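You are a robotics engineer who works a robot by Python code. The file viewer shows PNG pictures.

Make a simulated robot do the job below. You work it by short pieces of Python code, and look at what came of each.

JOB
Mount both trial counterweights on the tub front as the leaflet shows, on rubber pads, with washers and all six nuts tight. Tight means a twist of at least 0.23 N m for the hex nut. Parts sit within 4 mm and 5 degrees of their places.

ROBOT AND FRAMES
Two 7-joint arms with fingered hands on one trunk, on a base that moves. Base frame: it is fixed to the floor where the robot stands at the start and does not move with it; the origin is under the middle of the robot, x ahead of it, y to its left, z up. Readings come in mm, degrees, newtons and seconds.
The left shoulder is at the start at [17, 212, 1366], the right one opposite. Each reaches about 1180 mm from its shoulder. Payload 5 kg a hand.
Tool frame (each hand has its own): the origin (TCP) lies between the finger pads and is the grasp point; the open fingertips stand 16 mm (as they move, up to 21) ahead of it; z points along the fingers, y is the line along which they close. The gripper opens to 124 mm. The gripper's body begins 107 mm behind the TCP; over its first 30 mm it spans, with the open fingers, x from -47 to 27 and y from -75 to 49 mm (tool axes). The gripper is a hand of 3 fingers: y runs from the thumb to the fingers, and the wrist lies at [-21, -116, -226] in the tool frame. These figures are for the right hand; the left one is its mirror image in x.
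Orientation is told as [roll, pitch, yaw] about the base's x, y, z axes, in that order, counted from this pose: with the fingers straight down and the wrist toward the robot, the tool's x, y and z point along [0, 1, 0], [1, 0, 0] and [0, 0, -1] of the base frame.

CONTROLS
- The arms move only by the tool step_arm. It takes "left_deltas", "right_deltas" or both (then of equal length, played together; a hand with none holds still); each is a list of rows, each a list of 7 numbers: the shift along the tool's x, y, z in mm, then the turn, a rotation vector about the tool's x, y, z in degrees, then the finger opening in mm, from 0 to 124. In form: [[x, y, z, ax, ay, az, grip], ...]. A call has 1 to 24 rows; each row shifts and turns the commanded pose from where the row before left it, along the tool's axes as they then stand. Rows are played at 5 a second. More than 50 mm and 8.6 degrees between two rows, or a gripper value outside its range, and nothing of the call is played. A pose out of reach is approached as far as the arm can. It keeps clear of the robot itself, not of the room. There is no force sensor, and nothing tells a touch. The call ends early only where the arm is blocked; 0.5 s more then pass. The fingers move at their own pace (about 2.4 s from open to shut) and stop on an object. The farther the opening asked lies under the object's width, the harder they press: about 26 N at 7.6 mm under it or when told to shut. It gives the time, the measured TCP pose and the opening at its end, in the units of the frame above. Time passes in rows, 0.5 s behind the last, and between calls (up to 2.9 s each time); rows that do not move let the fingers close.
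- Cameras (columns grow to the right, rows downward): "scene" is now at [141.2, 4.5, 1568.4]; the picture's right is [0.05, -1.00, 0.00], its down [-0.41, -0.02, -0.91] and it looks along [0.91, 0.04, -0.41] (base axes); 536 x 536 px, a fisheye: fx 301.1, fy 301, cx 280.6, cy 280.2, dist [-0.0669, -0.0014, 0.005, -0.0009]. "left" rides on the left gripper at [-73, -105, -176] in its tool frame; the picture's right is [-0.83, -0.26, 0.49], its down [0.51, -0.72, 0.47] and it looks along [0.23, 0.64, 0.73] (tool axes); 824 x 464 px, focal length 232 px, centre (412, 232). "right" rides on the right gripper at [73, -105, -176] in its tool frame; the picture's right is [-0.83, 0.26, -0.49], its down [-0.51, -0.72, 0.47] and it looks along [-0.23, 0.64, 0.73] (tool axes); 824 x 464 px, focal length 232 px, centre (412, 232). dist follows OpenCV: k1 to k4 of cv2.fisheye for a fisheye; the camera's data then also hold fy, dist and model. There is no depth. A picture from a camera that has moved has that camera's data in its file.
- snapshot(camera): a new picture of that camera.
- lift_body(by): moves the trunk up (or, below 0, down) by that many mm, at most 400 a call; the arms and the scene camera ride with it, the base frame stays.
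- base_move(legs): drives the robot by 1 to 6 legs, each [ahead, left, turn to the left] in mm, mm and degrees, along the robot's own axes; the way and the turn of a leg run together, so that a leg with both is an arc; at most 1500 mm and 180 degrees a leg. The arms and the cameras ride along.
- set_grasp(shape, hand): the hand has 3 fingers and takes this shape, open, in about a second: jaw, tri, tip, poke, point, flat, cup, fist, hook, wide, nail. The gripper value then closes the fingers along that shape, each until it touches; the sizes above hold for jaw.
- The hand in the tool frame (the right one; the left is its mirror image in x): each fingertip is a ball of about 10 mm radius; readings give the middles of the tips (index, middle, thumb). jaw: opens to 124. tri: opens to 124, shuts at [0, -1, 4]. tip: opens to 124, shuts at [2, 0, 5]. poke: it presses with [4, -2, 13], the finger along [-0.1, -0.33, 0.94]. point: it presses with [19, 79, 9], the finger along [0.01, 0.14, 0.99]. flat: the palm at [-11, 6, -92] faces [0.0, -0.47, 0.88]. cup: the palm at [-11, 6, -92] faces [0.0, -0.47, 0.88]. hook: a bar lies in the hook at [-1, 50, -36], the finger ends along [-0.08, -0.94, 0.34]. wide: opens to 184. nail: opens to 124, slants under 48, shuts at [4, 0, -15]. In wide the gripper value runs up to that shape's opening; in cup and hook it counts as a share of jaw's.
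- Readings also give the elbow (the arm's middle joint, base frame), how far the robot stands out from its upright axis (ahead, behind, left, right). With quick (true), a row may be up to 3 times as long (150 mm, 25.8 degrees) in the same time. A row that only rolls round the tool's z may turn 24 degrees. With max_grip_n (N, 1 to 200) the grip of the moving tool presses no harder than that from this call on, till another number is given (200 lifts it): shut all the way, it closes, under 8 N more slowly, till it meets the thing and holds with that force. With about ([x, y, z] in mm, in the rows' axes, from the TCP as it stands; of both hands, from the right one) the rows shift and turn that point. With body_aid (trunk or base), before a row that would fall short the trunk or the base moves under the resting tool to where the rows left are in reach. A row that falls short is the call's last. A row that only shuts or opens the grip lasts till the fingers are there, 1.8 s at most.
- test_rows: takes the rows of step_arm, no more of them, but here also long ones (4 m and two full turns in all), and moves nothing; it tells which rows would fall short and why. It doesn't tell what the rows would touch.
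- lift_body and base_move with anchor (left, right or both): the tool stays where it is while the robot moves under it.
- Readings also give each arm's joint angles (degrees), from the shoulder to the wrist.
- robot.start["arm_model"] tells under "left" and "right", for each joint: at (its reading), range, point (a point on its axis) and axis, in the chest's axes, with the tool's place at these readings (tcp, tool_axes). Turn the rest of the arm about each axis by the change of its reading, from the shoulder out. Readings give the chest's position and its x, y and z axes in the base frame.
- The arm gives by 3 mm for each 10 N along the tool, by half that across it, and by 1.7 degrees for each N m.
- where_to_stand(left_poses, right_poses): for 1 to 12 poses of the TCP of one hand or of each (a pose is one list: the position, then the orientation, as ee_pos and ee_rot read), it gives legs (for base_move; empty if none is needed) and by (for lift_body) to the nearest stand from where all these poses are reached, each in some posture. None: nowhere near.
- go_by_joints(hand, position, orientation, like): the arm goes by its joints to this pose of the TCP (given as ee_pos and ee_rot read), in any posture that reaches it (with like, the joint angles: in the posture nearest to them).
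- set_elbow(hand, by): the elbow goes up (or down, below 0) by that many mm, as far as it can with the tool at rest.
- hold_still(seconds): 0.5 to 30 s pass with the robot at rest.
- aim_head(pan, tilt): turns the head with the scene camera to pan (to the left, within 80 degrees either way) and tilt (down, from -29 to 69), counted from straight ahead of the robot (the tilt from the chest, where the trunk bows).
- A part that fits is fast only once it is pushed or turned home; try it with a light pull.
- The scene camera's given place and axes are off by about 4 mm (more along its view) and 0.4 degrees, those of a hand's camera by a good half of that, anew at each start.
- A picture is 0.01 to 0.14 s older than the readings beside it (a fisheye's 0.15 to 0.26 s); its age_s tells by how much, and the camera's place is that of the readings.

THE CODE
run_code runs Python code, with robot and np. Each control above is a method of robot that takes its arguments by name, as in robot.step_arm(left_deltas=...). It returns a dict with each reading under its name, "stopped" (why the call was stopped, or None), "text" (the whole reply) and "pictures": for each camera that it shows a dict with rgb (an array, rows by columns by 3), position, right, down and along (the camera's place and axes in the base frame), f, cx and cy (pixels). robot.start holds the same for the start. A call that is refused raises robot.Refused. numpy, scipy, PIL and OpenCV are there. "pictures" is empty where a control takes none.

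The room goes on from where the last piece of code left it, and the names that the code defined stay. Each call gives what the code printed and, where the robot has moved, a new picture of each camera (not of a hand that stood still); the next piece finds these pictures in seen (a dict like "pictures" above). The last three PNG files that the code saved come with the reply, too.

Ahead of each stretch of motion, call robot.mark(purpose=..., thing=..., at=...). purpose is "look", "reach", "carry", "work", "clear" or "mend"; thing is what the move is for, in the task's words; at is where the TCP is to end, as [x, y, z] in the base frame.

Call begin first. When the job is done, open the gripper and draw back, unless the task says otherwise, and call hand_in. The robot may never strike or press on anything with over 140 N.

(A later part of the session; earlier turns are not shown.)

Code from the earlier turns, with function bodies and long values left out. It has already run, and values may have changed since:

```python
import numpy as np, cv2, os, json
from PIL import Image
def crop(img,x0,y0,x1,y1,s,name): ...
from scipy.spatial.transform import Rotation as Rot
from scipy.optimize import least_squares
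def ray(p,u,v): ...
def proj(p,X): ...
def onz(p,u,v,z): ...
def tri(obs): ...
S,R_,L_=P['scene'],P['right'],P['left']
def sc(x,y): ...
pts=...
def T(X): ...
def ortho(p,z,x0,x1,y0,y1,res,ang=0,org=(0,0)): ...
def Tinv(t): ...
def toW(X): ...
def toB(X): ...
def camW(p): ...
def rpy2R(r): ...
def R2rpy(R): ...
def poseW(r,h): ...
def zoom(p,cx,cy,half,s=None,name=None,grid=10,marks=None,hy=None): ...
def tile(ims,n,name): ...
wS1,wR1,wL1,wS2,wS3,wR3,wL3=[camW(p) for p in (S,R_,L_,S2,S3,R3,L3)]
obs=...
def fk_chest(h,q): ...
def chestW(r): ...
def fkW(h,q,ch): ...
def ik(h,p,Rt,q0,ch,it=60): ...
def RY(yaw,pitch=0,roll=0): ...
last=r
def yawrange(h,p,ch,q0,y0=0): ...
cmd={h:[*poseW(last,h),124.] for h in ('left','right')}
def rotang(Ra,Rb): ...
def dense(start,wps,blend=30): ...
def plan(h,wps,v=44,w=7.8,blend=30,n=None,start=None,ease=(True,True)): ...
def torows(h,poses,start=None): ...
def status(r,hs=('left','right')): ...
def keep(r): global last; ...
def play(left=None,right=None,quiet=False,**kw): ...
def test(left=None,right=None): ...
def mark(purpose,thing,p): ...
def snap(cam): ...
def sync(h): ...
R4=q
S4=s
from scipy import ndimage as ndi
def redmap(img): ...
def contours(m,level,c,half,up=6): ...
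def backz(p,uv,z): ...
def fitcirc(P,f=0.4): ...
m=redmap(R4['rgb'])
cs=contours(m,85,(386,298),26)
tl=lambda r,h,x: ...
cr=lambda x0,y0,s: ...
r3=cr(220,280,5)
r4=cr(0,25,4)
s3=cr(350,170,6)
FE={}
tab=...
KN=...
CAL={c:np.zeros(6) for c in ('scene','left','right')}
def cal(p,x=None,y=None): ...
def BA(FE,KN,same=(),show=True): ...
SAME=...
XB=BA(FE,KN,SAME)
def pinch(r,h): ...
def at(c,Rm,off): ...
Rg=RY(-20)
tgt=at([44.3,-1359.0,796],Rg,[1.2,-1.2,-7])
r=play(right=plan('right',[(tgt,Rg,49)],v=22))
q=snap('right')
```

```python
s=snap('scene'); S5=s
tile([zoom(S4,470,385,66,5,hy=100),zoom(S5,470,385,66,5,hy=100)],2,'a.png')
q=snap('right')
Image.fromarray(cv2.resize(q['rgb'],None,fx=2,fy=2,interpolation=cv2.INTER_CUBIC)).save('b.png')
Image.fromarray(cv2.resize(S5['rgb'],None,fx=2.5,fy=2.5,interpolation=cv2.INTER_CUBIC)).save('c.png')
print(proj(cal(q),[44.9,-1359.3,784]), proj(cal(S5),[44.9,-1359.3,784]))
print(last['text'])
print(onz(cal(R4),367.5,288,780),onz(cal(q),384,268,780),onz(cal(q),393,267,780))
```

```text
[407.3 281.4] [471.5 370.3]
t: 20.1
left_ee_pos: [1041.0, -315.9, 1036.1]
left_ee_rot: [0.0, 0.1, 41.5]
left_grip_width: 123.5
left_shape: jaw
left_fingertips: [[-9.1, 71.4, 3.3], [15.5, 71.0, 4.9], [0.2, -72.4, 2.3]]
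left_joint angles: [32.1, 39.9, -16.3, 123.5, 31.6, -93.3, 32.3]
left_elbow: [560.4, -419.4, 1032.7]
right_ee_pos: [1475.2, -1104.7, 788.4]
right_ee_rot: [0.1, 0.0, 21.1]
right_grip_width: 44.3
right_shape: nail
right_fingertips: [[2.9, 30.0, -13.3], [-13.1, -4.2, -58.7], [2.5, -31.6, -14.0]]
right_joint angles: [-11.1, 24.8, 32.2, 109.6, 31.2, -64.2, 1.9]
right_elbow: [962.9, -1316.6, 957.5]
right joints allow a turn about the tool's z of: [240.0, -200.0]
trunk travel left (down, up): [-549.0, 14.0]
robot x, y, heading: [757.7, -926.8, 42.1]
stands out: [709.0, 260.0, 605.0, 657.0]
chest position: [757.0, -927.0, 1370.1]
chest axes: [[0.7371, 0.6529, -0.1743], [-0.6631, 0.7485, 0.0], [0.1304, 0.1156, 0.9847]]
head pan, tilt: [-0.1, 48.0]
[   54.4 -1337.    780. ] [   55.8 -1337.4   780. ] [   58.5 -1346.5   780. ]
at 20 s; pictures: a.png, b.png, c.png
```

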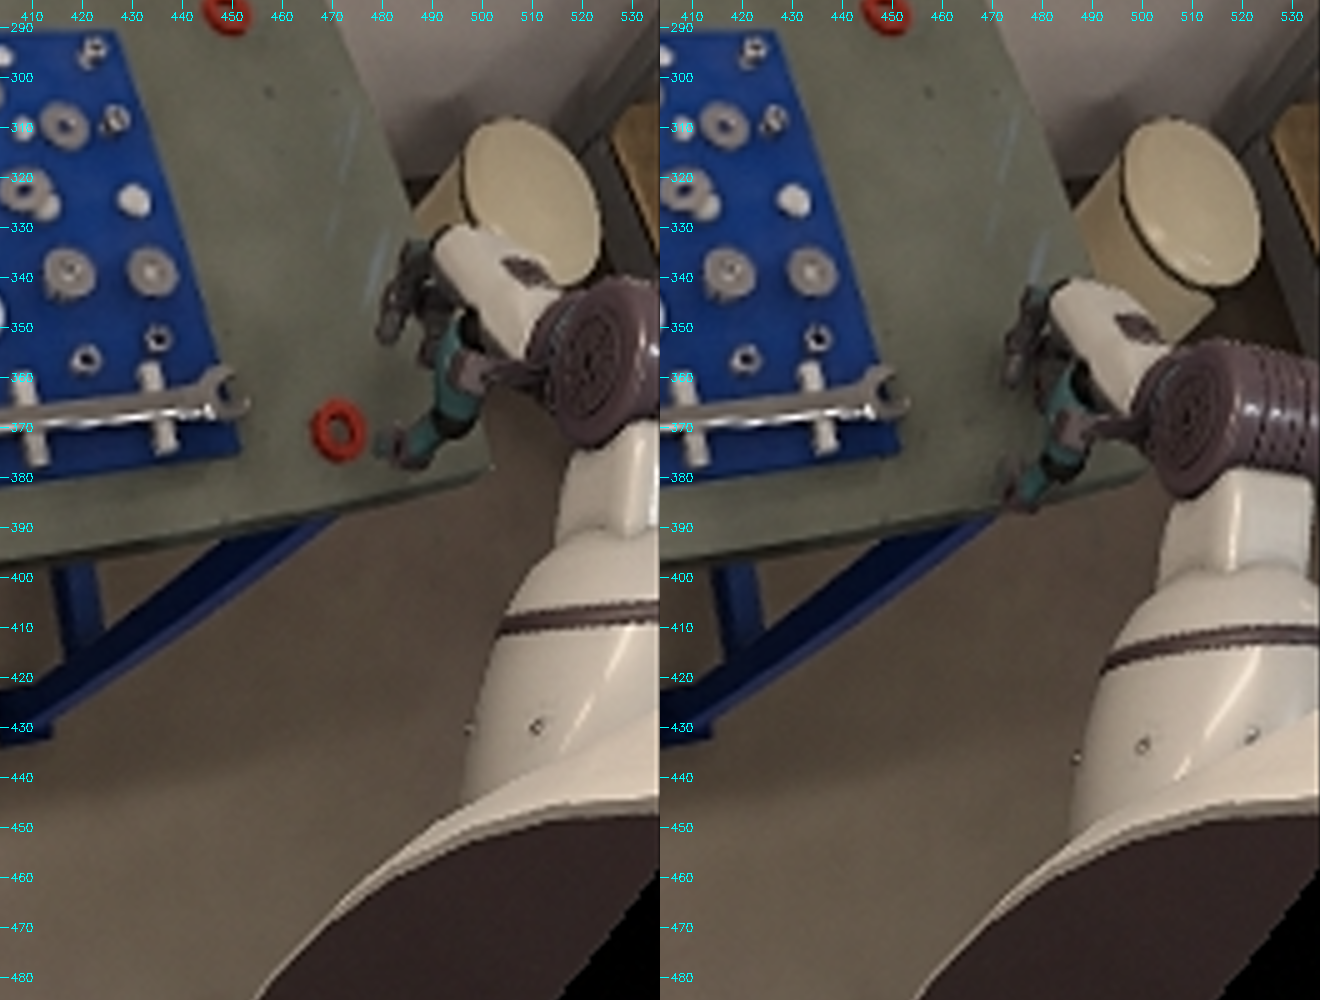

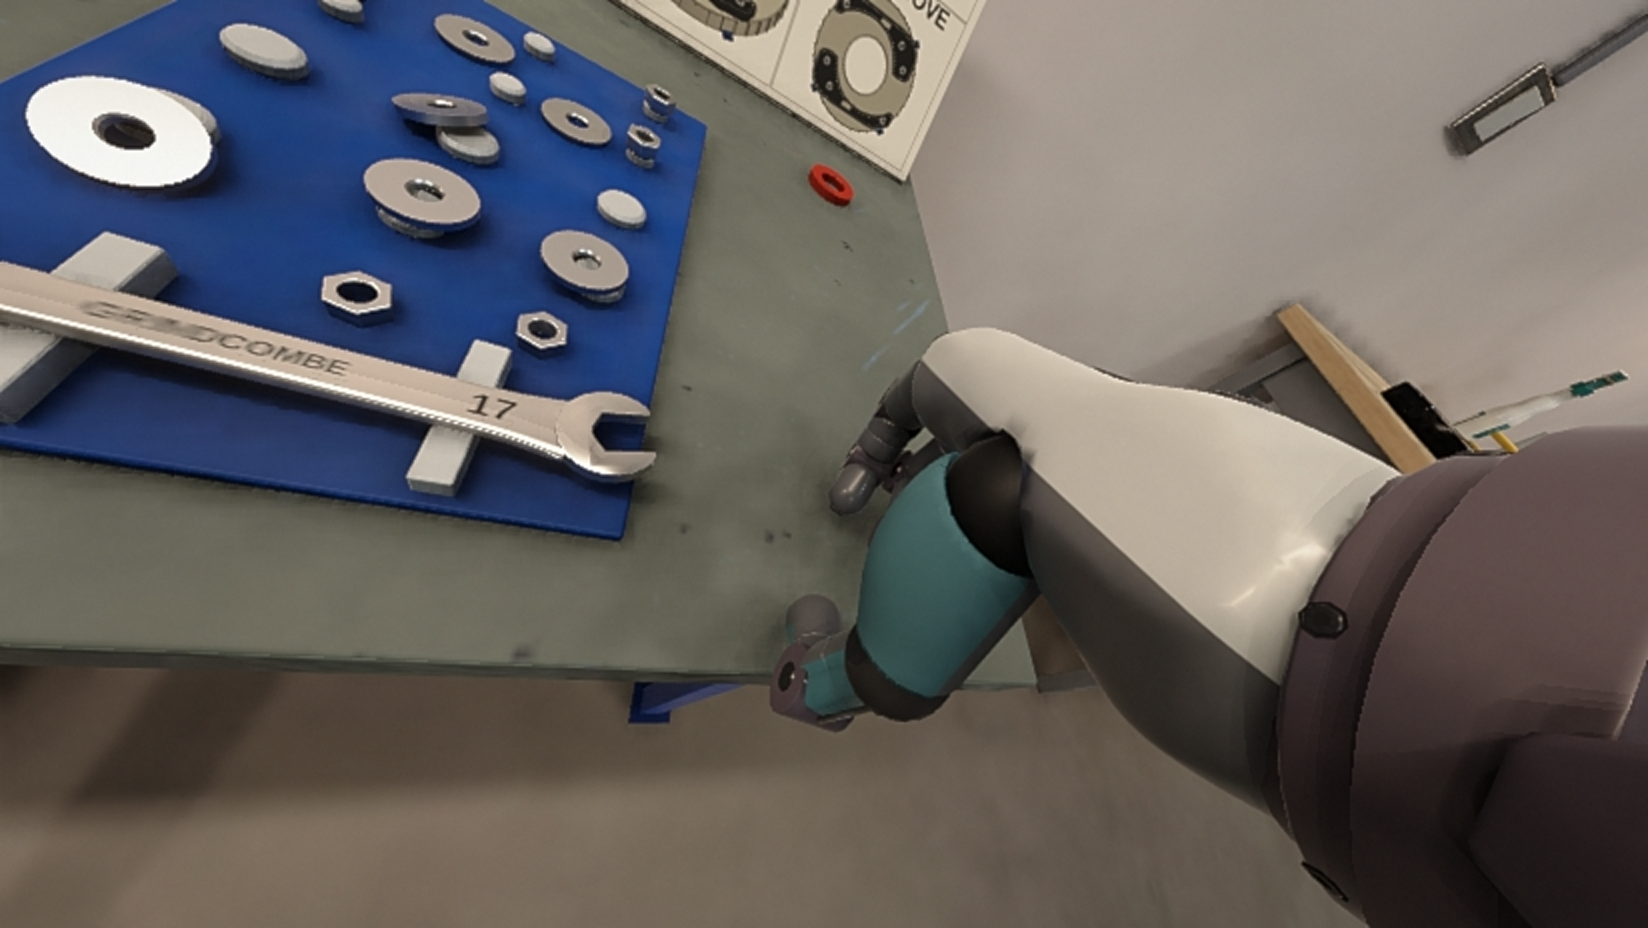

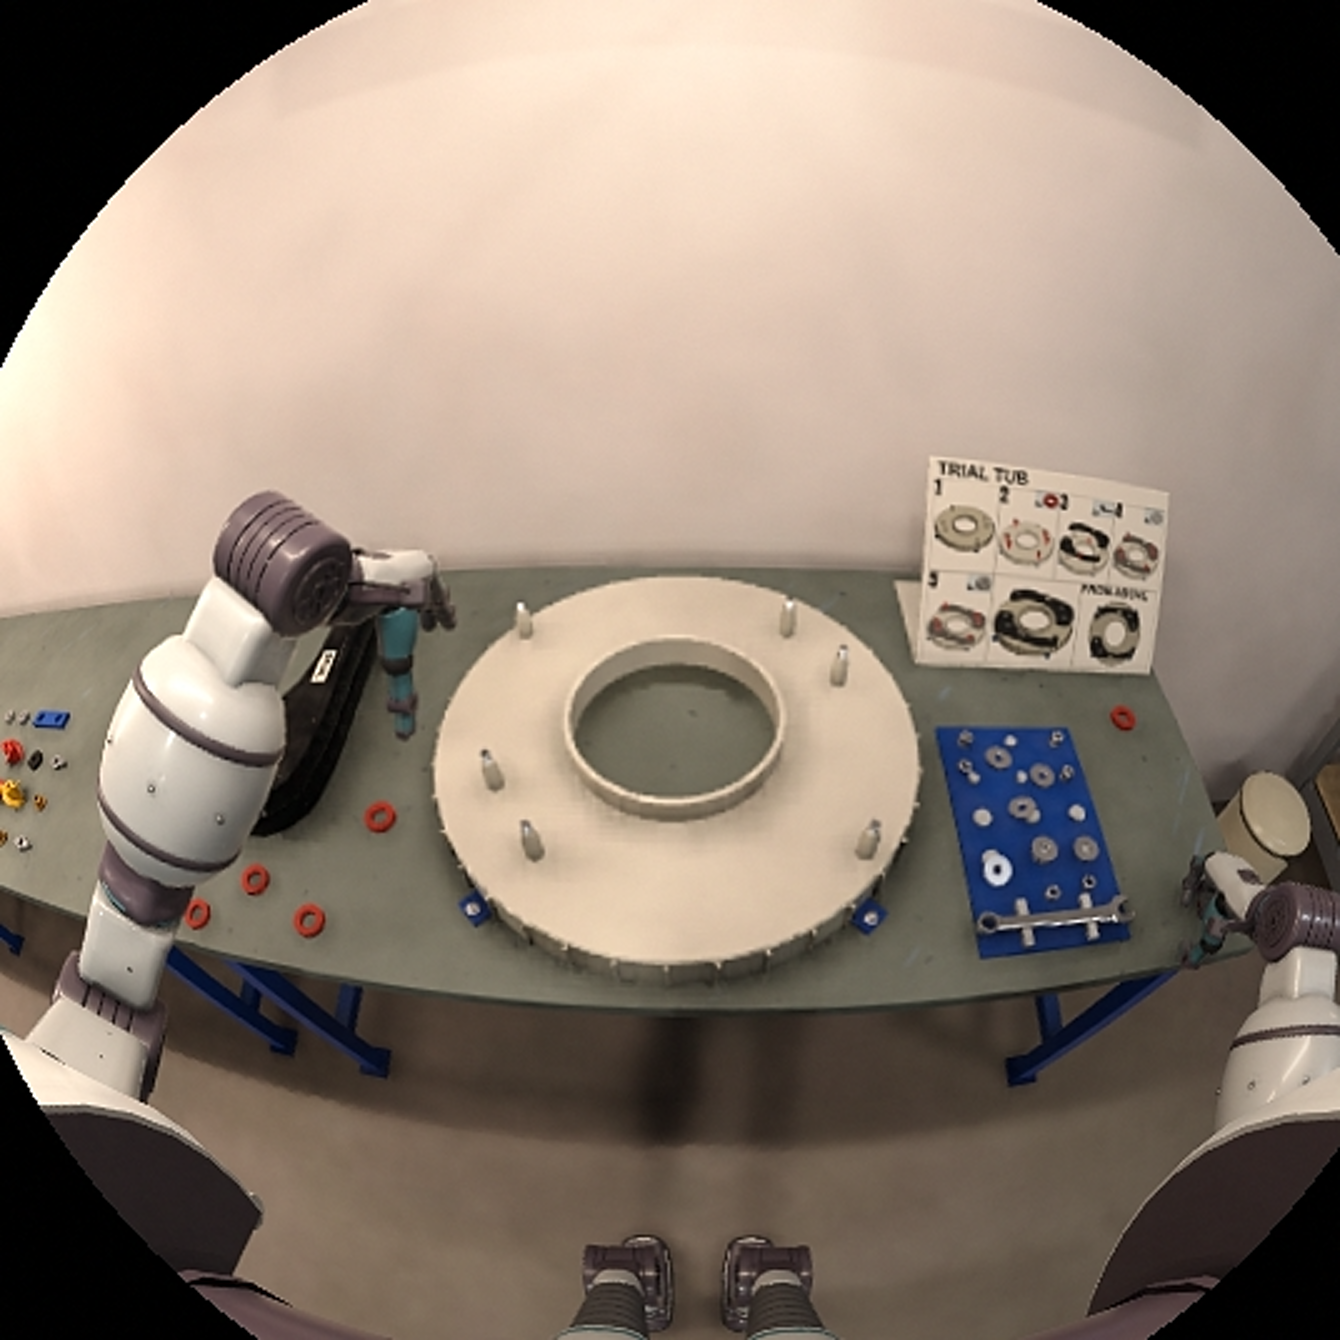

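```python
def reds(p,thr=45):
    f=p['rgb'].astype(float); m=((f[...,0]-f[...,1])>thr)&(f[...,0]>1.7*f[...,1])
    lab,n=ndi.label(m); out=[]
    for i in range(1,n+1):
        ys,xs=np.nonzero(lab==i); out.append((round(xs.mean(),1),round(ys.mean(),1),len(xs)))
    return [tuple(float(v) for v in o) for o in out]
l=snap('left')
print('S4',reds(S4,20)); print('S5',reds(S5,20)); print('R',reds(q,20)); print('L',reds(l,30))
d=np.abs(S5['rgb'].astype(int)-S4['rgb'].astype(int)).sum(-1)
Image.fromarray(cv2.resize(np.clip(d*3,0,255).astype(np.uint8),None,fx=2,fy=2)).save('a.png')
print(q['t'],S5['t'],q['age_s'],S5['age_s'])
print(torows('right',plan('right',[(tgt,Rg,49)],v=22,start=[np.array([42.5,-1354.5,850.4]),Rg,60]),start=[np.array([42.5,-1354.5,850.4]),Rg,60]))
```

```text
S4 [(419.9, 199.9, 17.0), (403.0, 217.0, 3.0), (415.0, 221.0, 1.0), (432.0, 222.0, 3.0), (448.8, 286.8, 72.0), (4.6, 300.0, 63.0), (0.3, 312.7, 3.0), (3.0, 314.0, 1.0), (0.0, 318.0, 3.0), (5.5, 319.0, 2.0), (14.0, 319.0, 1.0), (15.6, 320.6, 5.0), (151.5, 326.6, 107.0), (17.0, 322.0, 1.0), (0.0, 334.5, 2.0), (2.0, 335.0, 1.0), (101.7, 351.5, 92.0), (78.3, 365.0, 93.0), (123.2, 367.9, 111.0), (471.2, 370.7, 100.0)]
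S5 [(419.9, 200.0, 16.0), (403.0, 217.0, 3.0), (415.0, 221.0, 1.0), (431.5, 222.0, 2.0), (448.7, 286.9, 72.0), (4.8, 300.1, 64.0), (0.3, 312.7, 3.0), (3.0, 314.0, 1.0), (0.0, 318.0, 3.0), (5.5, 319.0, 2.0), (14.0, 319.0, 1.0), (15.6, 320.6, 5.0), (151.6, 326.4, 105.0), (17.0, 322.0, 1.0), (0.0, 334.5, 2.0), (2.0, 335.0, 1.0), (101.7, 351.5, 92.0), (78.4, 365.0, 92.0), (123.4, 367.9, 109.0)]
R [(414.8, 92.2, 297.0)]
L [(748.2, 3.6, 12.0), (709.7, 12.8, 13.0), (713.5, 17.2, 11.0), (416.6, 372.1, 122.0), (147.2, 457.7, 212.0), (356.3, 460.0, 117.0), (134.0, 463.0, 1.0)]
None None 0.032 0.186
[[-0.6370121297052393, 0.5863946509032718, 8.126470588235291, 0.0, 0.0, 0.0, 58.54411764705882], [-1.2032451338874852, 1.1076343405949975, 15.350000000000021, 0.0, 0.0, 0.0, 55.79411764705882], [-1.4155825104560407, 1.3030992242294732, 18.058823529411708, 0.0, 0.0, 0.0, 52.55882352941176], [-1.061686882842139, 0.9773244181721388, 13.544117647058782, 0.0, 0.0, 0.0, 50.13235294117648], [-0.495453878659466, 0.4560847284802575, 6.320588235294166, 0.0, 0.0, 0.0, 49.0]]
at 20 s; pictures: a.png
```

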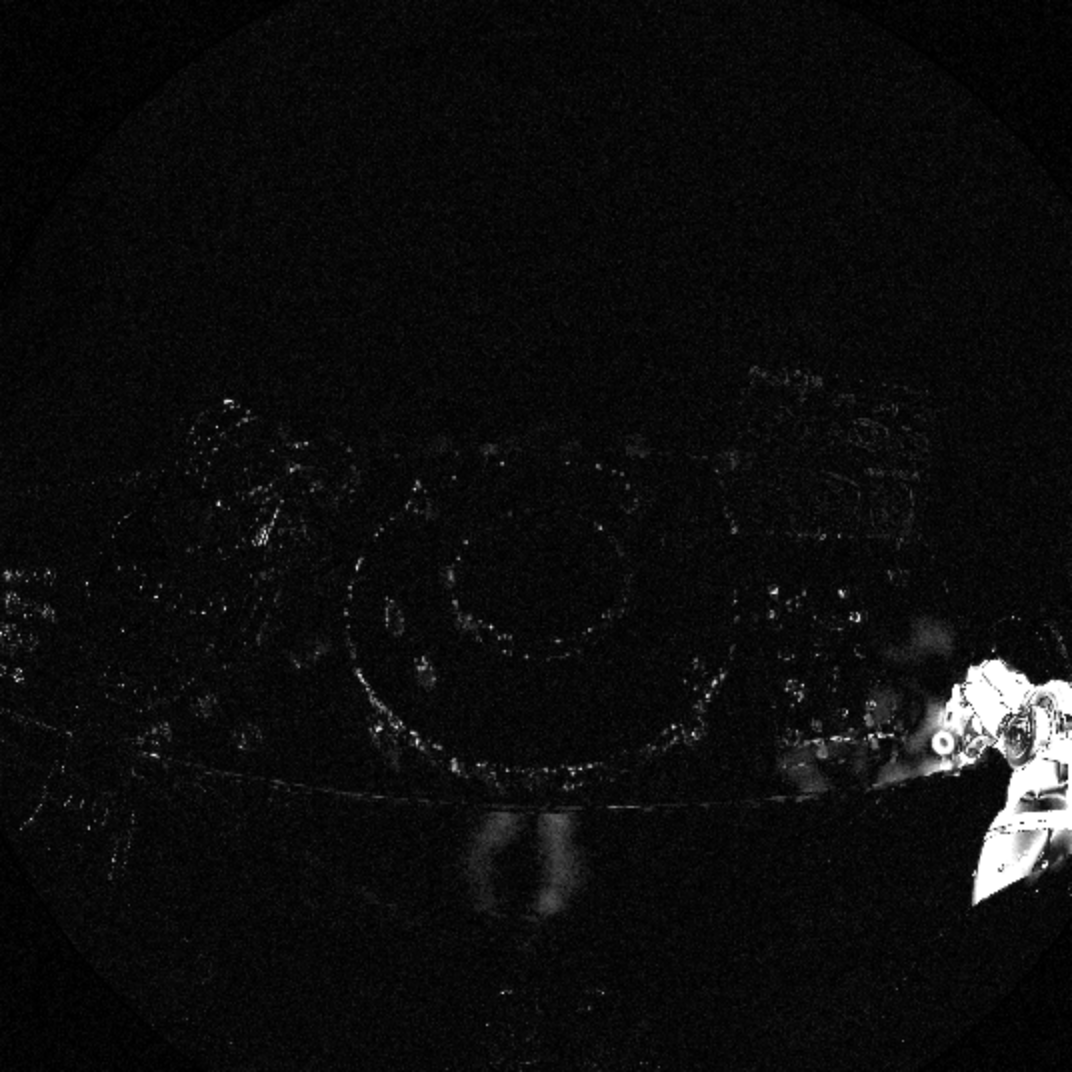

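```python
tgt=cmd['right'][0]+[0,0,110]
mark('mend','rubber pad',tgt)
r=play(right=plan('right',[(cmd['right'][0]+[0,0,15],Rg,49),(tgt,Rg,49)],v=25))
q=snap('right'); s=snap('scene'); R6,S6=q,s
print(reds(q,20),reds(s,20))
zoom(S6,470,385,66,6,'a.png',hy=90)
```

```text
t21.9 right p [   42.3 -1361.3   898.5] rpy [  0.3   0.1 -20. ] dp [-2.7 -0.7 -0.5] dr [0.32, -0.01, -0.0] g 48.9 tips [[3.1, 33.9, -13.6], [-12.6, -3.5, -56.9], [2.1, -35.0, -15.7]]
[(243.8, 0.4, 5.0), (391.8, 1.1, 13.0), (438.5, 5.5, 6.0), (284.8, 6.5, 10.0), (285.9, 14.3, 9.0), (428.3, 15.1, 7.0), (427.7, 22.0, 7.0), (275.6, 25.4, 8.0), (455.5, 28.0, 6.0), (454.8, 34.2, 6.0), (445.2, 43.0, 4.0), (389.0, 139.7, 233.0), (415.7, 294.0, 362.0)] [(420.1, 199.9, 17.0), (403.0, 217.0, 3.0), (415.0, 221.0, 1.0), (432.0, 222.0, 3.0), (448.9, 286.9, 70.0), (4.6, 300.1, 60.0), (0.3, 312.7, 3.0), (3.0, 314.0, 1.0), (0.0, 318.5, 2.0), (5.5, 319.0, 2.0), (14.0, 319.0, 1.0), (15.7, 320.7, 3.0), (151.5, 326.5, 106.0), (0.0, 334.5, 2.0), (2.0, 334.0, 1.0), (101.6, 351.5, 95.0), (484.9, 362.4, 88.0), (78.1, 365.1, 94.0), (123.3, 367.9, 113.0)]
at 22 s; pictures: scene, right, a.png
```

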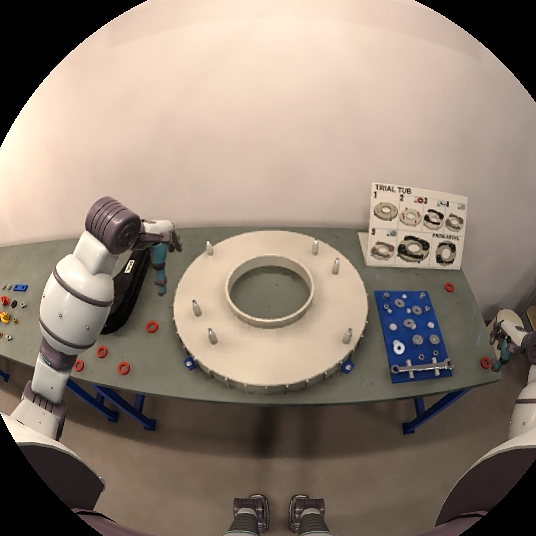

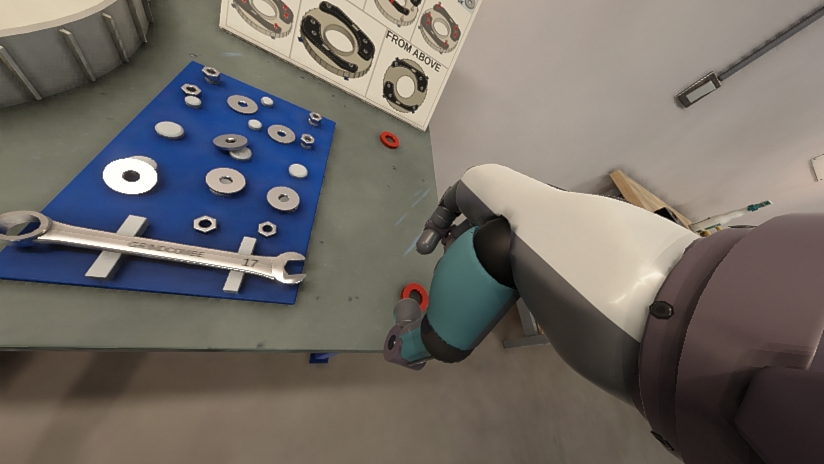

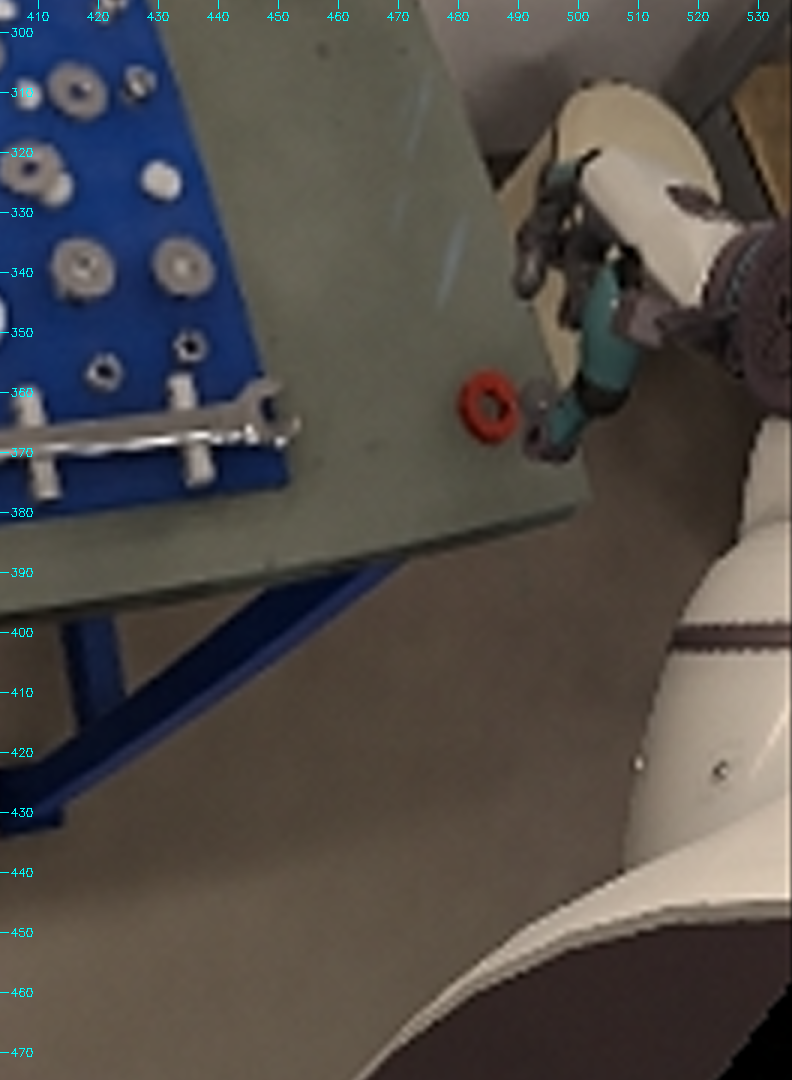

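```python
def fitpad(p,guess,z=784.2,Ro=21.0,Ri=11.8,name=None):
    pc=cal(p); c=proj(pc,[*guess[:2],z]); sc_=np.linalg.norm(proj(pc,[guess[0]+30,guess[1],z])-c)+np.linalg.norm(proj(pc,[guess[0],guess[1]+30,z])-c)
    m=redmap(p['rgb']); hw=int(sc_*0.7)+3
    sub=m[max(0,int(c[1]-hw)):int(c[1]+hw),max(0,int(c[0]-hw)):int(c[0]+hw)]
    cs=contours(m,0.68*np.percentile(sub[sub>40],80),c,hw)
    P=np.vstack([backz(pc,k[::3],z) for k in cs[:2]])[:,:2]
    best=None
    for d0 in [(0,0),(5,0),(-5,0),(0,5),(0,-5)]:
        def f(x):
            d=np.linalg.norm(P-x,axis=1); return np.where(abs(d-Ro)<abs(d-Ri),d-Ro,d-Ri)
        s=least_squares(f,np.array(guess[:2],float)+d0,loss='cauchy',f_scale=0.4)
        if best is None or s.cost<best.cost: best=s
    if name:
        an=np.linspace(0,6.28,24); mk=[proj(pc,[best.x[0]+r_*np.cos(t),best.x[1]+r_*np.sin(t),z]) for t in an for r_ in (Ro,Ri)]
        zoom(p,*c,max(hw,40),name=name,marks=mk)
    return best.x,np.mean(abs(best.fun)<0.6)
g=onz(cal(S6),485.3,362.2,784); print(g)
c6,qq=fitpad(R6,g); print(c6,qq)
NOFF={'right':np.array([2.6,-0.6,-14.4]),'left':np.array([-2.6,-0.6,-14.4])}
Rg=RY(-20,1.0)
print(Rg@[0,34,0])
bias=lambda h:poseW(last,h)[0]-cmd[h][0]
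tgt=at([*c6,803],Rg,NOFF['right'])-bias('right')*[1,1,0]
mark('mend','rubber pad',tgt)
r=play(right=plan('right',[(tgt+[0,0,50],Rg,49),(tgt,Rg,49)],v=22,blend=25))
print(pinch(r,'right'))
q=snap('right'); R7=q
print(reds(q,30))
print(fitpad(q,c6,name='a.png'))
```

```text
[   65.  -1431.5   784. ]
[   66.8 -1432. ] 0.8166666666666667
[ 31.9 -11.6  -0.6]
t24.2 right p [   64.9 -1434.5   788.2] rpy [  0.1   1.4 -19.9] dp [-4.  -0.6 -0.4] dr [0.23, 0.34, 0.1] g 48.9 tips [[3.1, 33.9, -13.6], [-12.6, -3.5, -56.9], [2.1, -35.0, -15.7]]
(array([   98.2, -1443.2,   801. ]), array([   33.1, -1420.7,   804.8]))
[(377.1, 72.9, 416.0), (405.2, 281.5, 1223.0)]
(array([   65.8, -1431. ]), np.float64(0.7821522309711286))
at 24 s; pictures: scene, right, a.png
```

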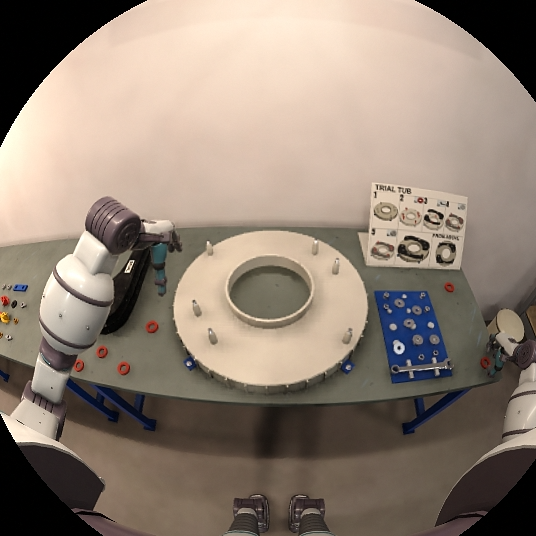

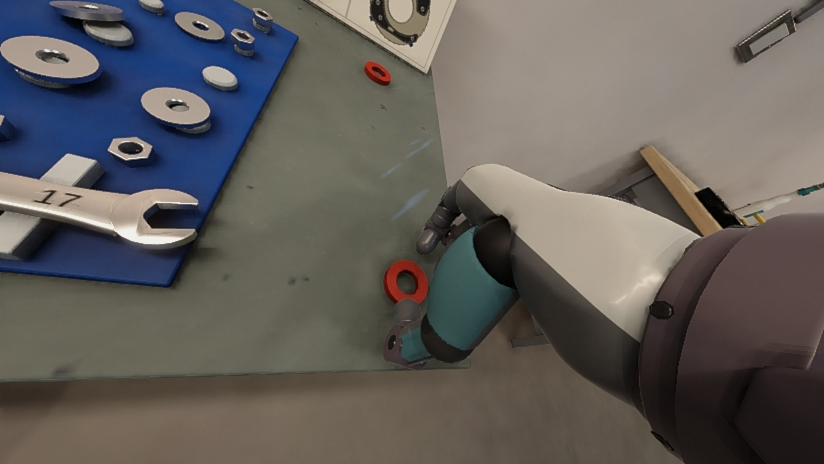

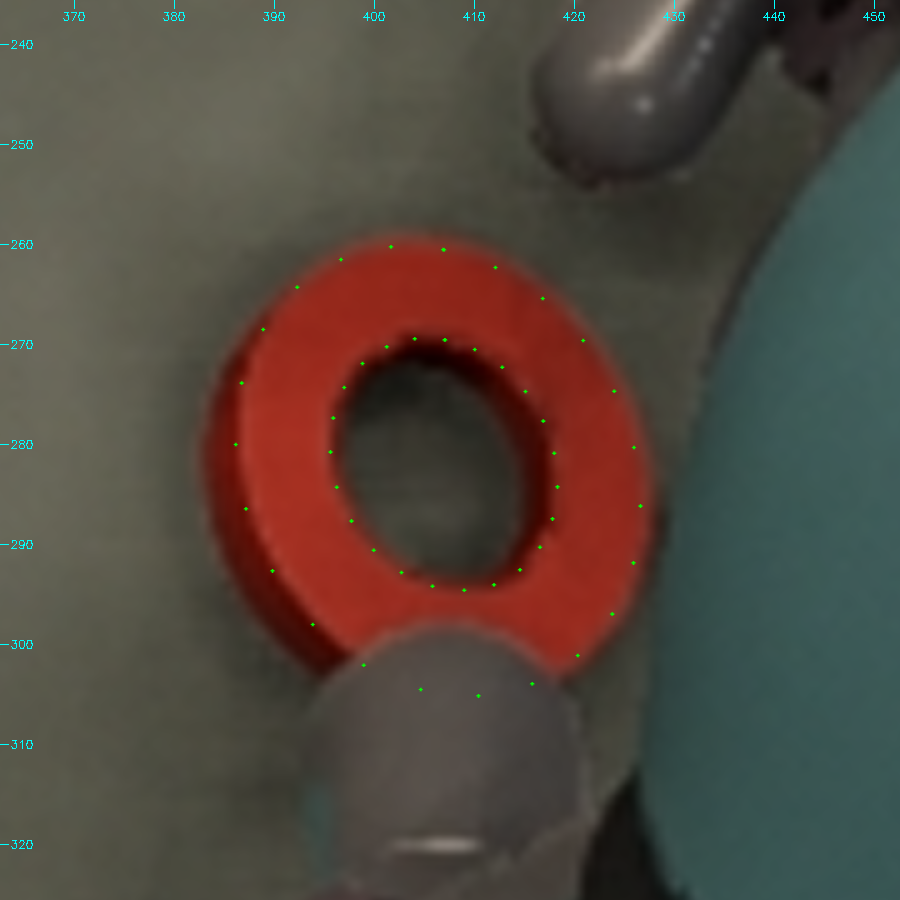

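```python
b=bias('right')
Rg=RY(-20,-1.3)
tgt=at([66,-1431.2,789.0],Rg,NOFF['right'])-b
mark('reach','rubber pad',tgt)
r=play(right=plan('right',[(tgt,Rg,49)],v=6))
print(pinch(r,'right'))
r=play(right=[[tgt,Rg,0]],max_grip_n=6)
print(pinch(r,'right'))
q=snap('right'); zoom(q,415,280,55,8,'a.png')
```

```text
t25.2 right p [   68.4 -1432.2   776.4] rpy [ -0.2  -1.1 -19.9] dp [-1.6  1.2  1.4] dr [-0.12, 0.26, 0.1] g 48.7 tips [[3.1, 33.9, -13.6], [-12.6, -3.5, -56.9], [2.1, -35.0, -15.7]]
(array([  101.1, -1440.7,   790.6]), array([   35.9, -1418.1,   791.4]))
t26.5 right p [   68.7 -1434.1   774.8] rpy [ -0.1  -1.  -19.9] dp [-1.3 -0.7 -0.2] dr [0.01, 0.32, 0.1] g 36.4 tips [[4.0, 27.1, -15.0], [-12.2, -3.8, -63.3], [2.9, -28.5, -17.9]]
(array([   95.3, -1439.4,   790.3]), array([   42.6, -1421.5,   792.2]))
at 26 s; pictures: scene, right, a.png
```

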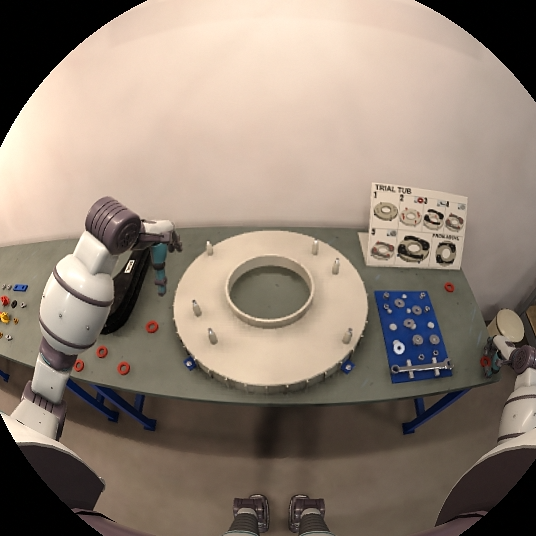

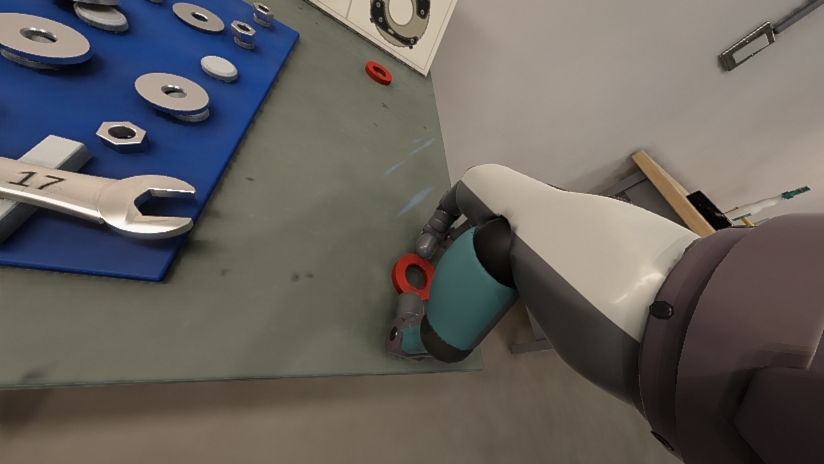

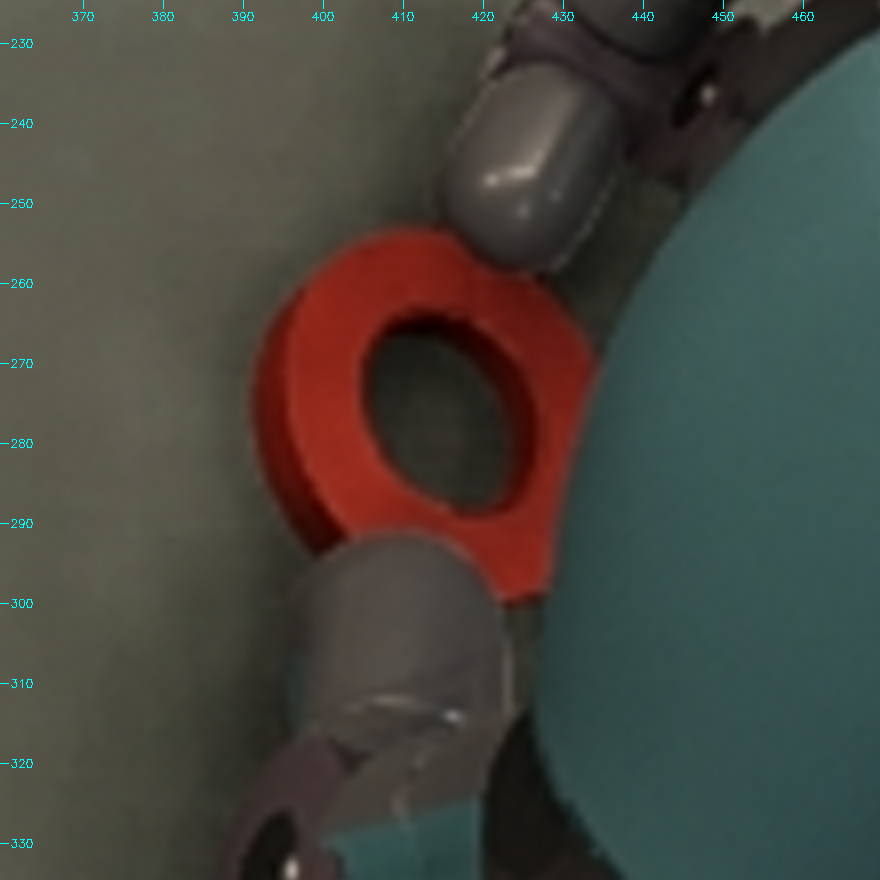

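```python
def held_red(q):
    m=redmap(q['rgb']); u=415 if q['cam']=='right' else 409
    return int((m[250:305,u-30:u+30]>60).sum())
p0=cmd['right'][0].copy()
mark('carry','rubber pad',[155,-928,915])
r=play(right=[[p0+[0,0,z],Rg,0] for z in (4,12,20,28,36)])
q=snap('right'); n=held_red(q); print(n)
assert n>500
Rh=RY(0,-1.3)
tgt=at([155,-928,928],Rh,[3.4,-0.7,-10])
r=play(right=plan('right',[(p0+[10,60,150],RY(-16,-1.3),0),(tgt,Rh,0)],v=40,blend=60))
q=snap('right'); R8=q; s=snap('scene')
zoom(q,405,285,55,8,'a.png')
```

```text
t27.9 right p [   66.9 -1432.8   810.3] rpy [ -0.1  -1.  -19.9] dp [-3.1  0.5 -0.7] dr [0.01, 0.32, 0.1] g 34.8 tips [[3.9, 26.3, -13.2], [-13.7, -3.4, -71.3], [3.3, -29.2, -15.8]]
948
t31.6 right p [ 154.3 -930.9  917. ] rpy [-0.1 -1.1  0.1] dp [-1.6  0.5 -1. ] dr [-0.1, 0.2, 0.1] g 34.4 tips [[3.9, 26.3, -13.2], [-13.6, -3.9, -66.6], [3.3, -29.2, -15.8]]
at 32 s; pictures: scene, right, a.png
```

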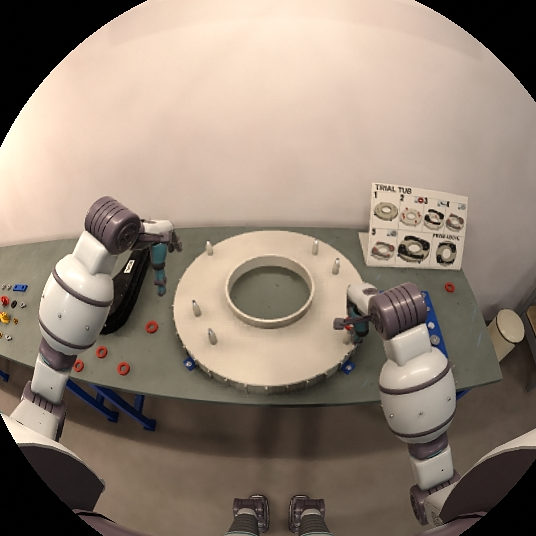

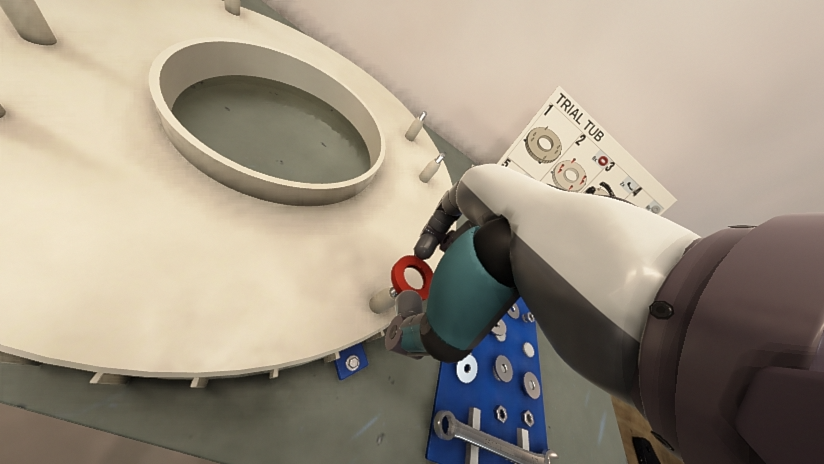

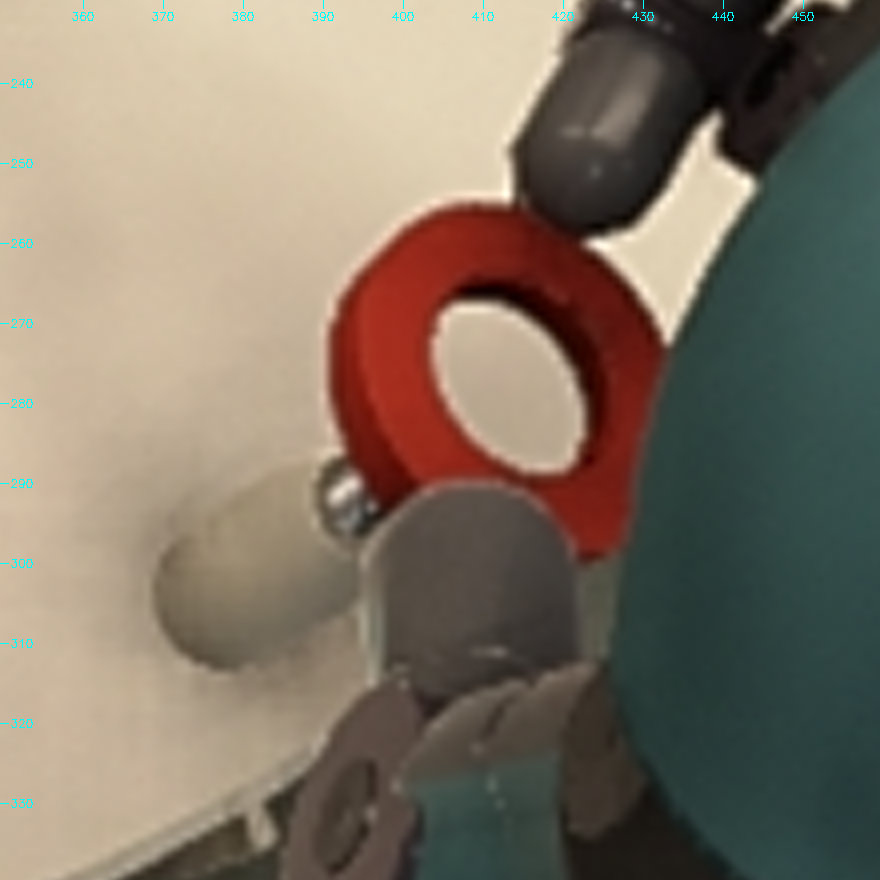

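```python
def rays(p,uv):
    uv=np.asarray(uv,float)
    if p.get('model')=='fisheye': return np.array([ray(p,*x) for x in uv])
    d=np.outer((uv[:,0]-p['cx'])/p['f'],p['right'])+np.outer((uv[:,1]-p['cy'])/p['f'],p['down'])+p['along']
    return d/np.linalg.norm(d,axis=1)[:,None]
def ringpts(c,n,r_,k=36):
    e1=np.cross(n,[1,0,0]); e1/=np.linalg.norm(e1); e2=np.cross(n,e1); t=np.linspace(0,2*np.pi,k,endpoint=False)
    return c+r_*(np.outer(np.cos(t),e1)+np.outer(np.sin(t),e2))
def heldpad(q,h,name=None,Ro=21.5,Ri=11.5,th=5):
    pc=cal(q); a_,b_=pinch(q['read'],h); Rm=poseW(q['read'],h)[1]; c0=(a_+b_)/2+Rm[:,2]*7
    f=q['rgb'].astype(float); m=(f[...,0]-1.15*f[...,1])/(f[...,0]+f[...,1]+20)
    c=proj(pc,c0); cs=contours(m,0.22,c,36)
    uv=np.vstack([k[::4] for k in cs[:2]]); D=rays(pc,uv); o=pc['position']
    def rad(cc,n):
        t=((cc-o)@n)/(D@n); return np.linalg.norm(o+D*t[:,None]-cc,axis=1)
    def res(x):
        n=np.array([x[3],x[4],1]); n/=np.linalg.norm(n); r1,r2=rad(x[:3]+n*th/2,n),rad(x[:3]-n*th/2,n)
        eo=np.minimum(r1,r2)-Ro; ei=np.maximum(r1,r2)-Ri
        e=np.where(abs(eo)<abs(ei),eo,ei)
        return np.r_[np.sign(e)*np.sqrt(np.log1p((e/0.4)**2))/3,(x[:3]-c0)@Rm/[3,1.5,2]]
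    best=min((least_squares(res,np.r_[c0+d,0,t]) for d in ([0,0,0],[0,2,0],[0,-2,0]) for t in (-.2,0,.2)),key=lambda s:s.cost)
    x=best.x; n=np.array([x[3],x[4],1]); n/=np.linalg.norm(n)
    mk=proj(pc,np.vstack([ringpts(x[:3]+n*th/2,n,Ro),ringpts(x[:3]+n*th/2,n,Ri,18)]))
    if name: zoom(q,*c,50,name=name,marks=mk)
    p=poseW(q['read'],h)[0]
    return x[:3],n,(x[:3]-p)@Rm,mk
def studres(pc,uv,xy,prof):
    # signed distance (mm) of rays from a solid of revolution; prof rows: z, radius
    D=rays(pc,uv); o=pc['position']; zs=np.concatenate([np.linspace(prof[i][0],prof[i+1][0],25) for i in range(len(prof)-1)]); rs=np.concatenate([np.linspace(prof[i][1],prof[i+1][1],25) for i in range(len(prof)-1)])
    t=(zs[None]-o[2])/D[:,2:3]; d=np.hypot(o[0]+t*D[:,0:1]-xy[0],o[1]+t*D[:,1:2]-xy[1])-rs
    return d.min(1)
# boss profile from the two rear right studs
def zp(cx,cy,half,s,hy=None,ox=0,oy=0):
    x0,y0=int(round(cx-half)),int(round(cy-(hy or half)))
    return lambda X,Y:(x0+(X-ox-(s-1)/2)/s,y0+(Y-oy-(s-1)/2)/s)
z2=zp(251,230,25,10,ox=500)
uv=[z2(*v) for v in [(663,280),(664,330),(680,372),(750,398),(815,375),(836,330),(838,280),(836,230),(664,235)]]
pc=cal(wR3)
s=least_squares(lambda x:studres(pc,uv,x[:2],[(x[3],x[2]),(872,x[2])]),[408,-924,10.5,838]); print(s.x,s.fun)
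z8=zp(405,285,55,8)
uv=[z8(*v) for v in [(153,595),(170,645),(230,670),(290,650),(345,605),(175,548),(235,495)]]
s=least_squares(lambda x:studres(cal(R8),uv,x[:2],[(838,x[2]),(872,x[2])]),[155,-928,10.5]); print(s.x,s.fun)
c,n,off,mk=heldpad(R8,'right','a.png'); print(c,n*57.3,off)
print(XB['BL']+XB['BR2']*0, (XB['FL1']+XB['BR1']+XB['FL2']+XB['BR2'])/2-XB['BL'])
```

```text
[ 405.2 -926.8   10.4  845.5] [-0.2  0.3  0.2  0.  -0.1 -0.1 -0.   0.2 -0.2]
[ 153.3 -930.1   10.2] [ 0.1  0.1 -0.2  0.8 -0.7 -0.5  0.4]
[ 154.2 -928.6  923.1] [ 1.9 -0.5 57.3] [ 2.3 -0.  -6.1]
[ 489.2 -509.7  899.6] [ 157.5 -929.1  899.6]
at 32 s; pictures: a.png
```

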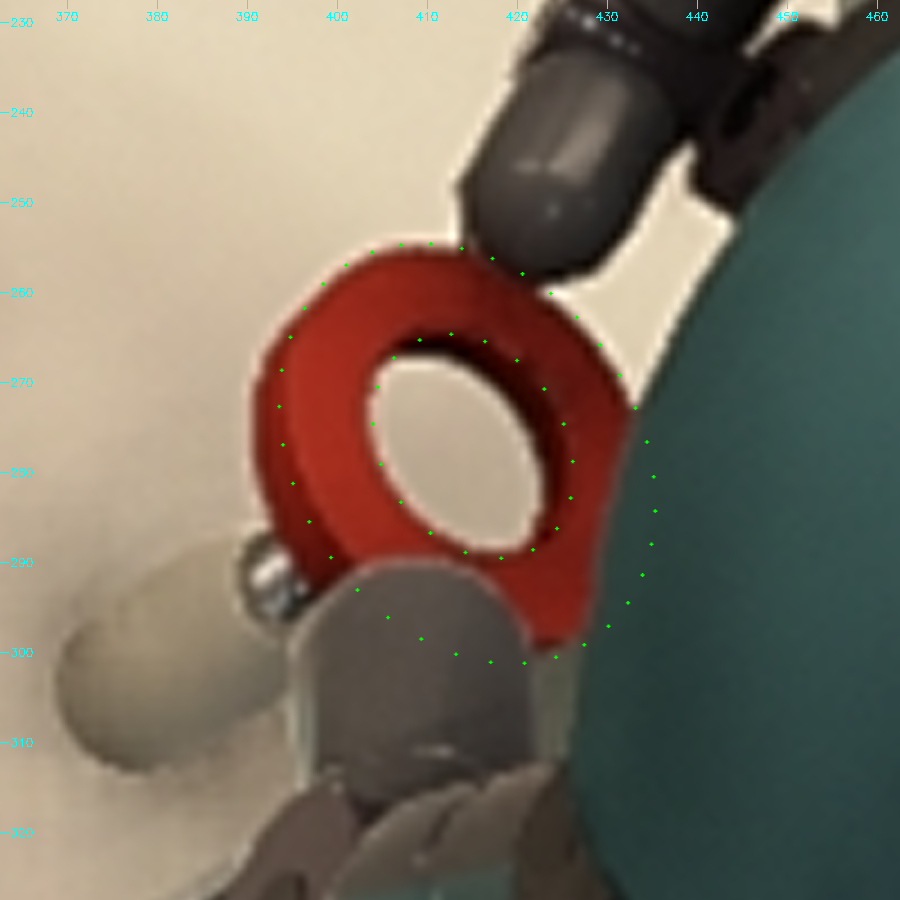

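```python
b=bias('right')
tgt=at([155,-930,897],Rh,off)-b
mark('carry','rubber pad',at([155,-930,843],Rh,off))
r=play(right=plan('right',[(tgt,Rh,0)],v=12))
q=snap('right'); R9=q
c,n,off,mk=heldpad(q,'right'); print(c,n*57.3,off)
zoom(q,405,280,45,10,'a.png',marks=np.vstack([mk,proj(cal(q),ringpts(np.array([155,-930,899.6]),np.array([0,0,1.]),5,12))]))
```

```text
t32.8 right p [ 154.1 -932.3  890.7] rpy [ 0.  -1.1  0.1] dp [-2.7  0.5 -1.2] dr [-0.0, 0.2, 0.1] g 34.4 tips [[3.9, 26.3, -13.2], [-12.7, -3.6, -65.1], [3.3, -29.2, -15.8]]
[ 155.1 -931.5  898.9] [ 2.6  0.2 57.2] [ 0.8  1.1 -8.1]
at 33 s; pictures: scene, right, a.png
```

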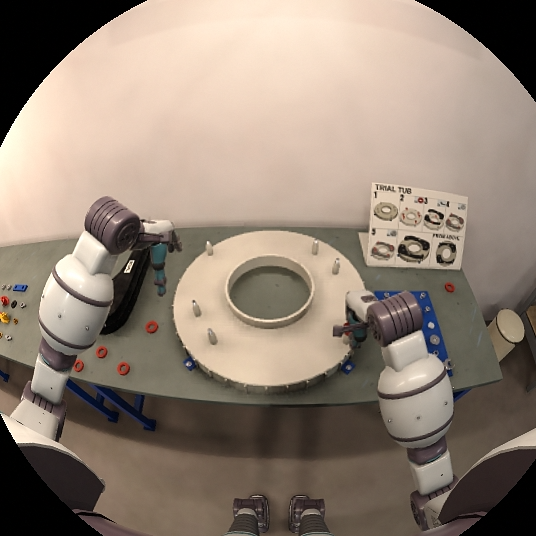

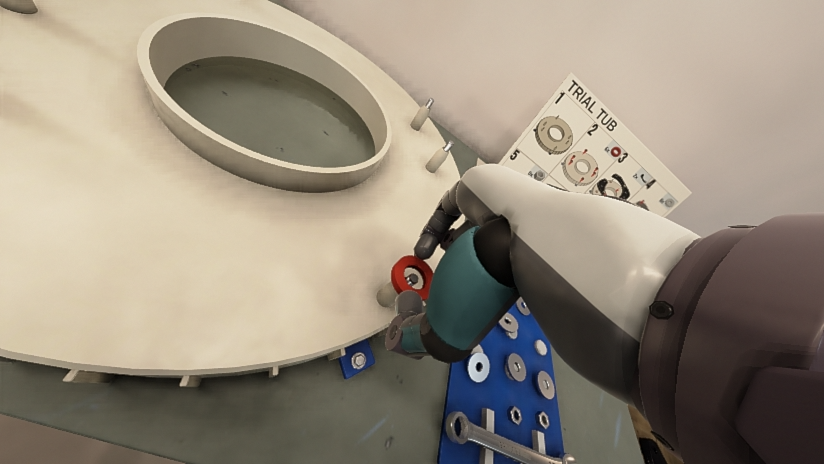

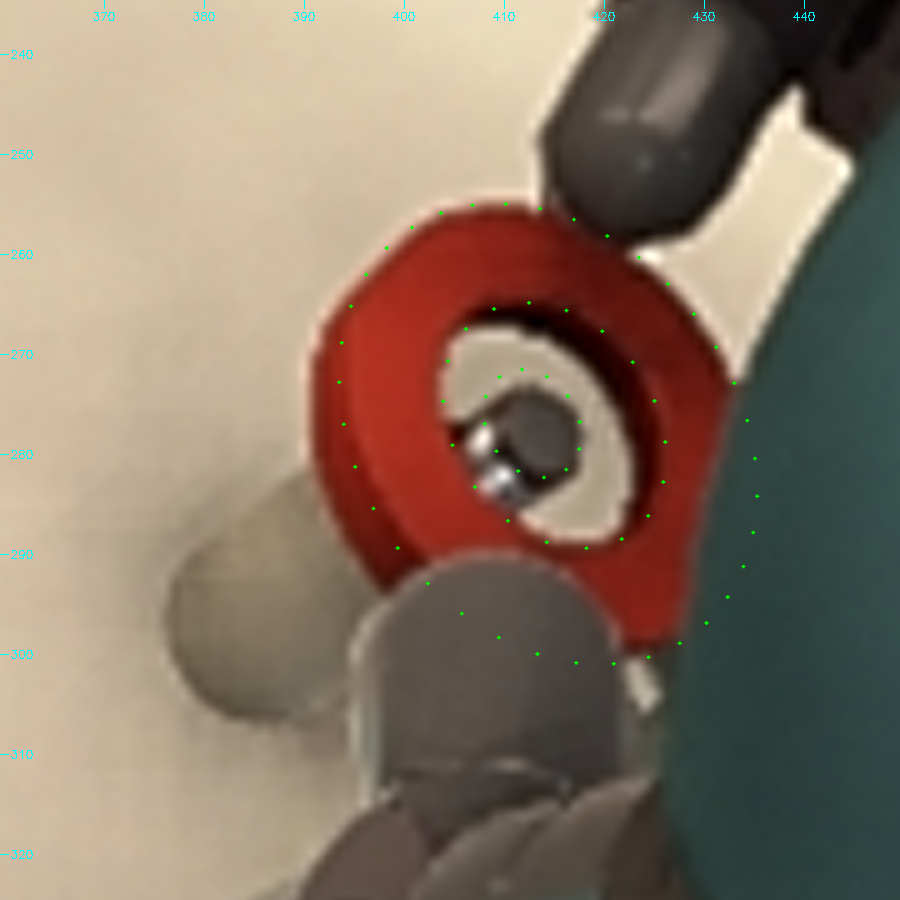

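```python
p0=cmd['right'][0]+[-0.7,0.5,0]
tgt=p0+[0,0,-40]
r=play(right=plan('right',[(tgt,Rh,0)],v=10))
q=snap('right'); im1=zoom(q,405,280,45,7)
mark('clear','rubber pad',tgt+[0,0,80])
r=play(right=[[tgt,Rh,49]]+plan('right',[(tgt+[0,0,80],Rh,49)],v=30,start=[tgt,Rh,49]))
q=snap('right'); R10=q
tile([im1,zoom(q,395,290,45,7)],2,'a.png')
```

```text
t34.5 right p [ 153.  -931.8  852.3] rpy [ 0.1 -1.   0.1] dp [-3.1  0.4  0.4] dr [0.1, 0.3, 0.1] g 34.3 tips [[3.9, 26.3, -13.2], [-12.7, -3.6, -65.1], [3.3, -29.2, -15.8]]
t37.0 right p [ 153.7 -930.2  930.9] rpy [-0.  -1.   0.1] dp [-2.3  2.1 -1. ] dr [-0.0, 0.3, 0.1] g 48.8 tips [[2.7, 35.7, -14.3], [-13.0, -3.9, -57.2], [2.0, -35.3, -14.5]]
at 37 s; pictures: scene, right, a.png
```

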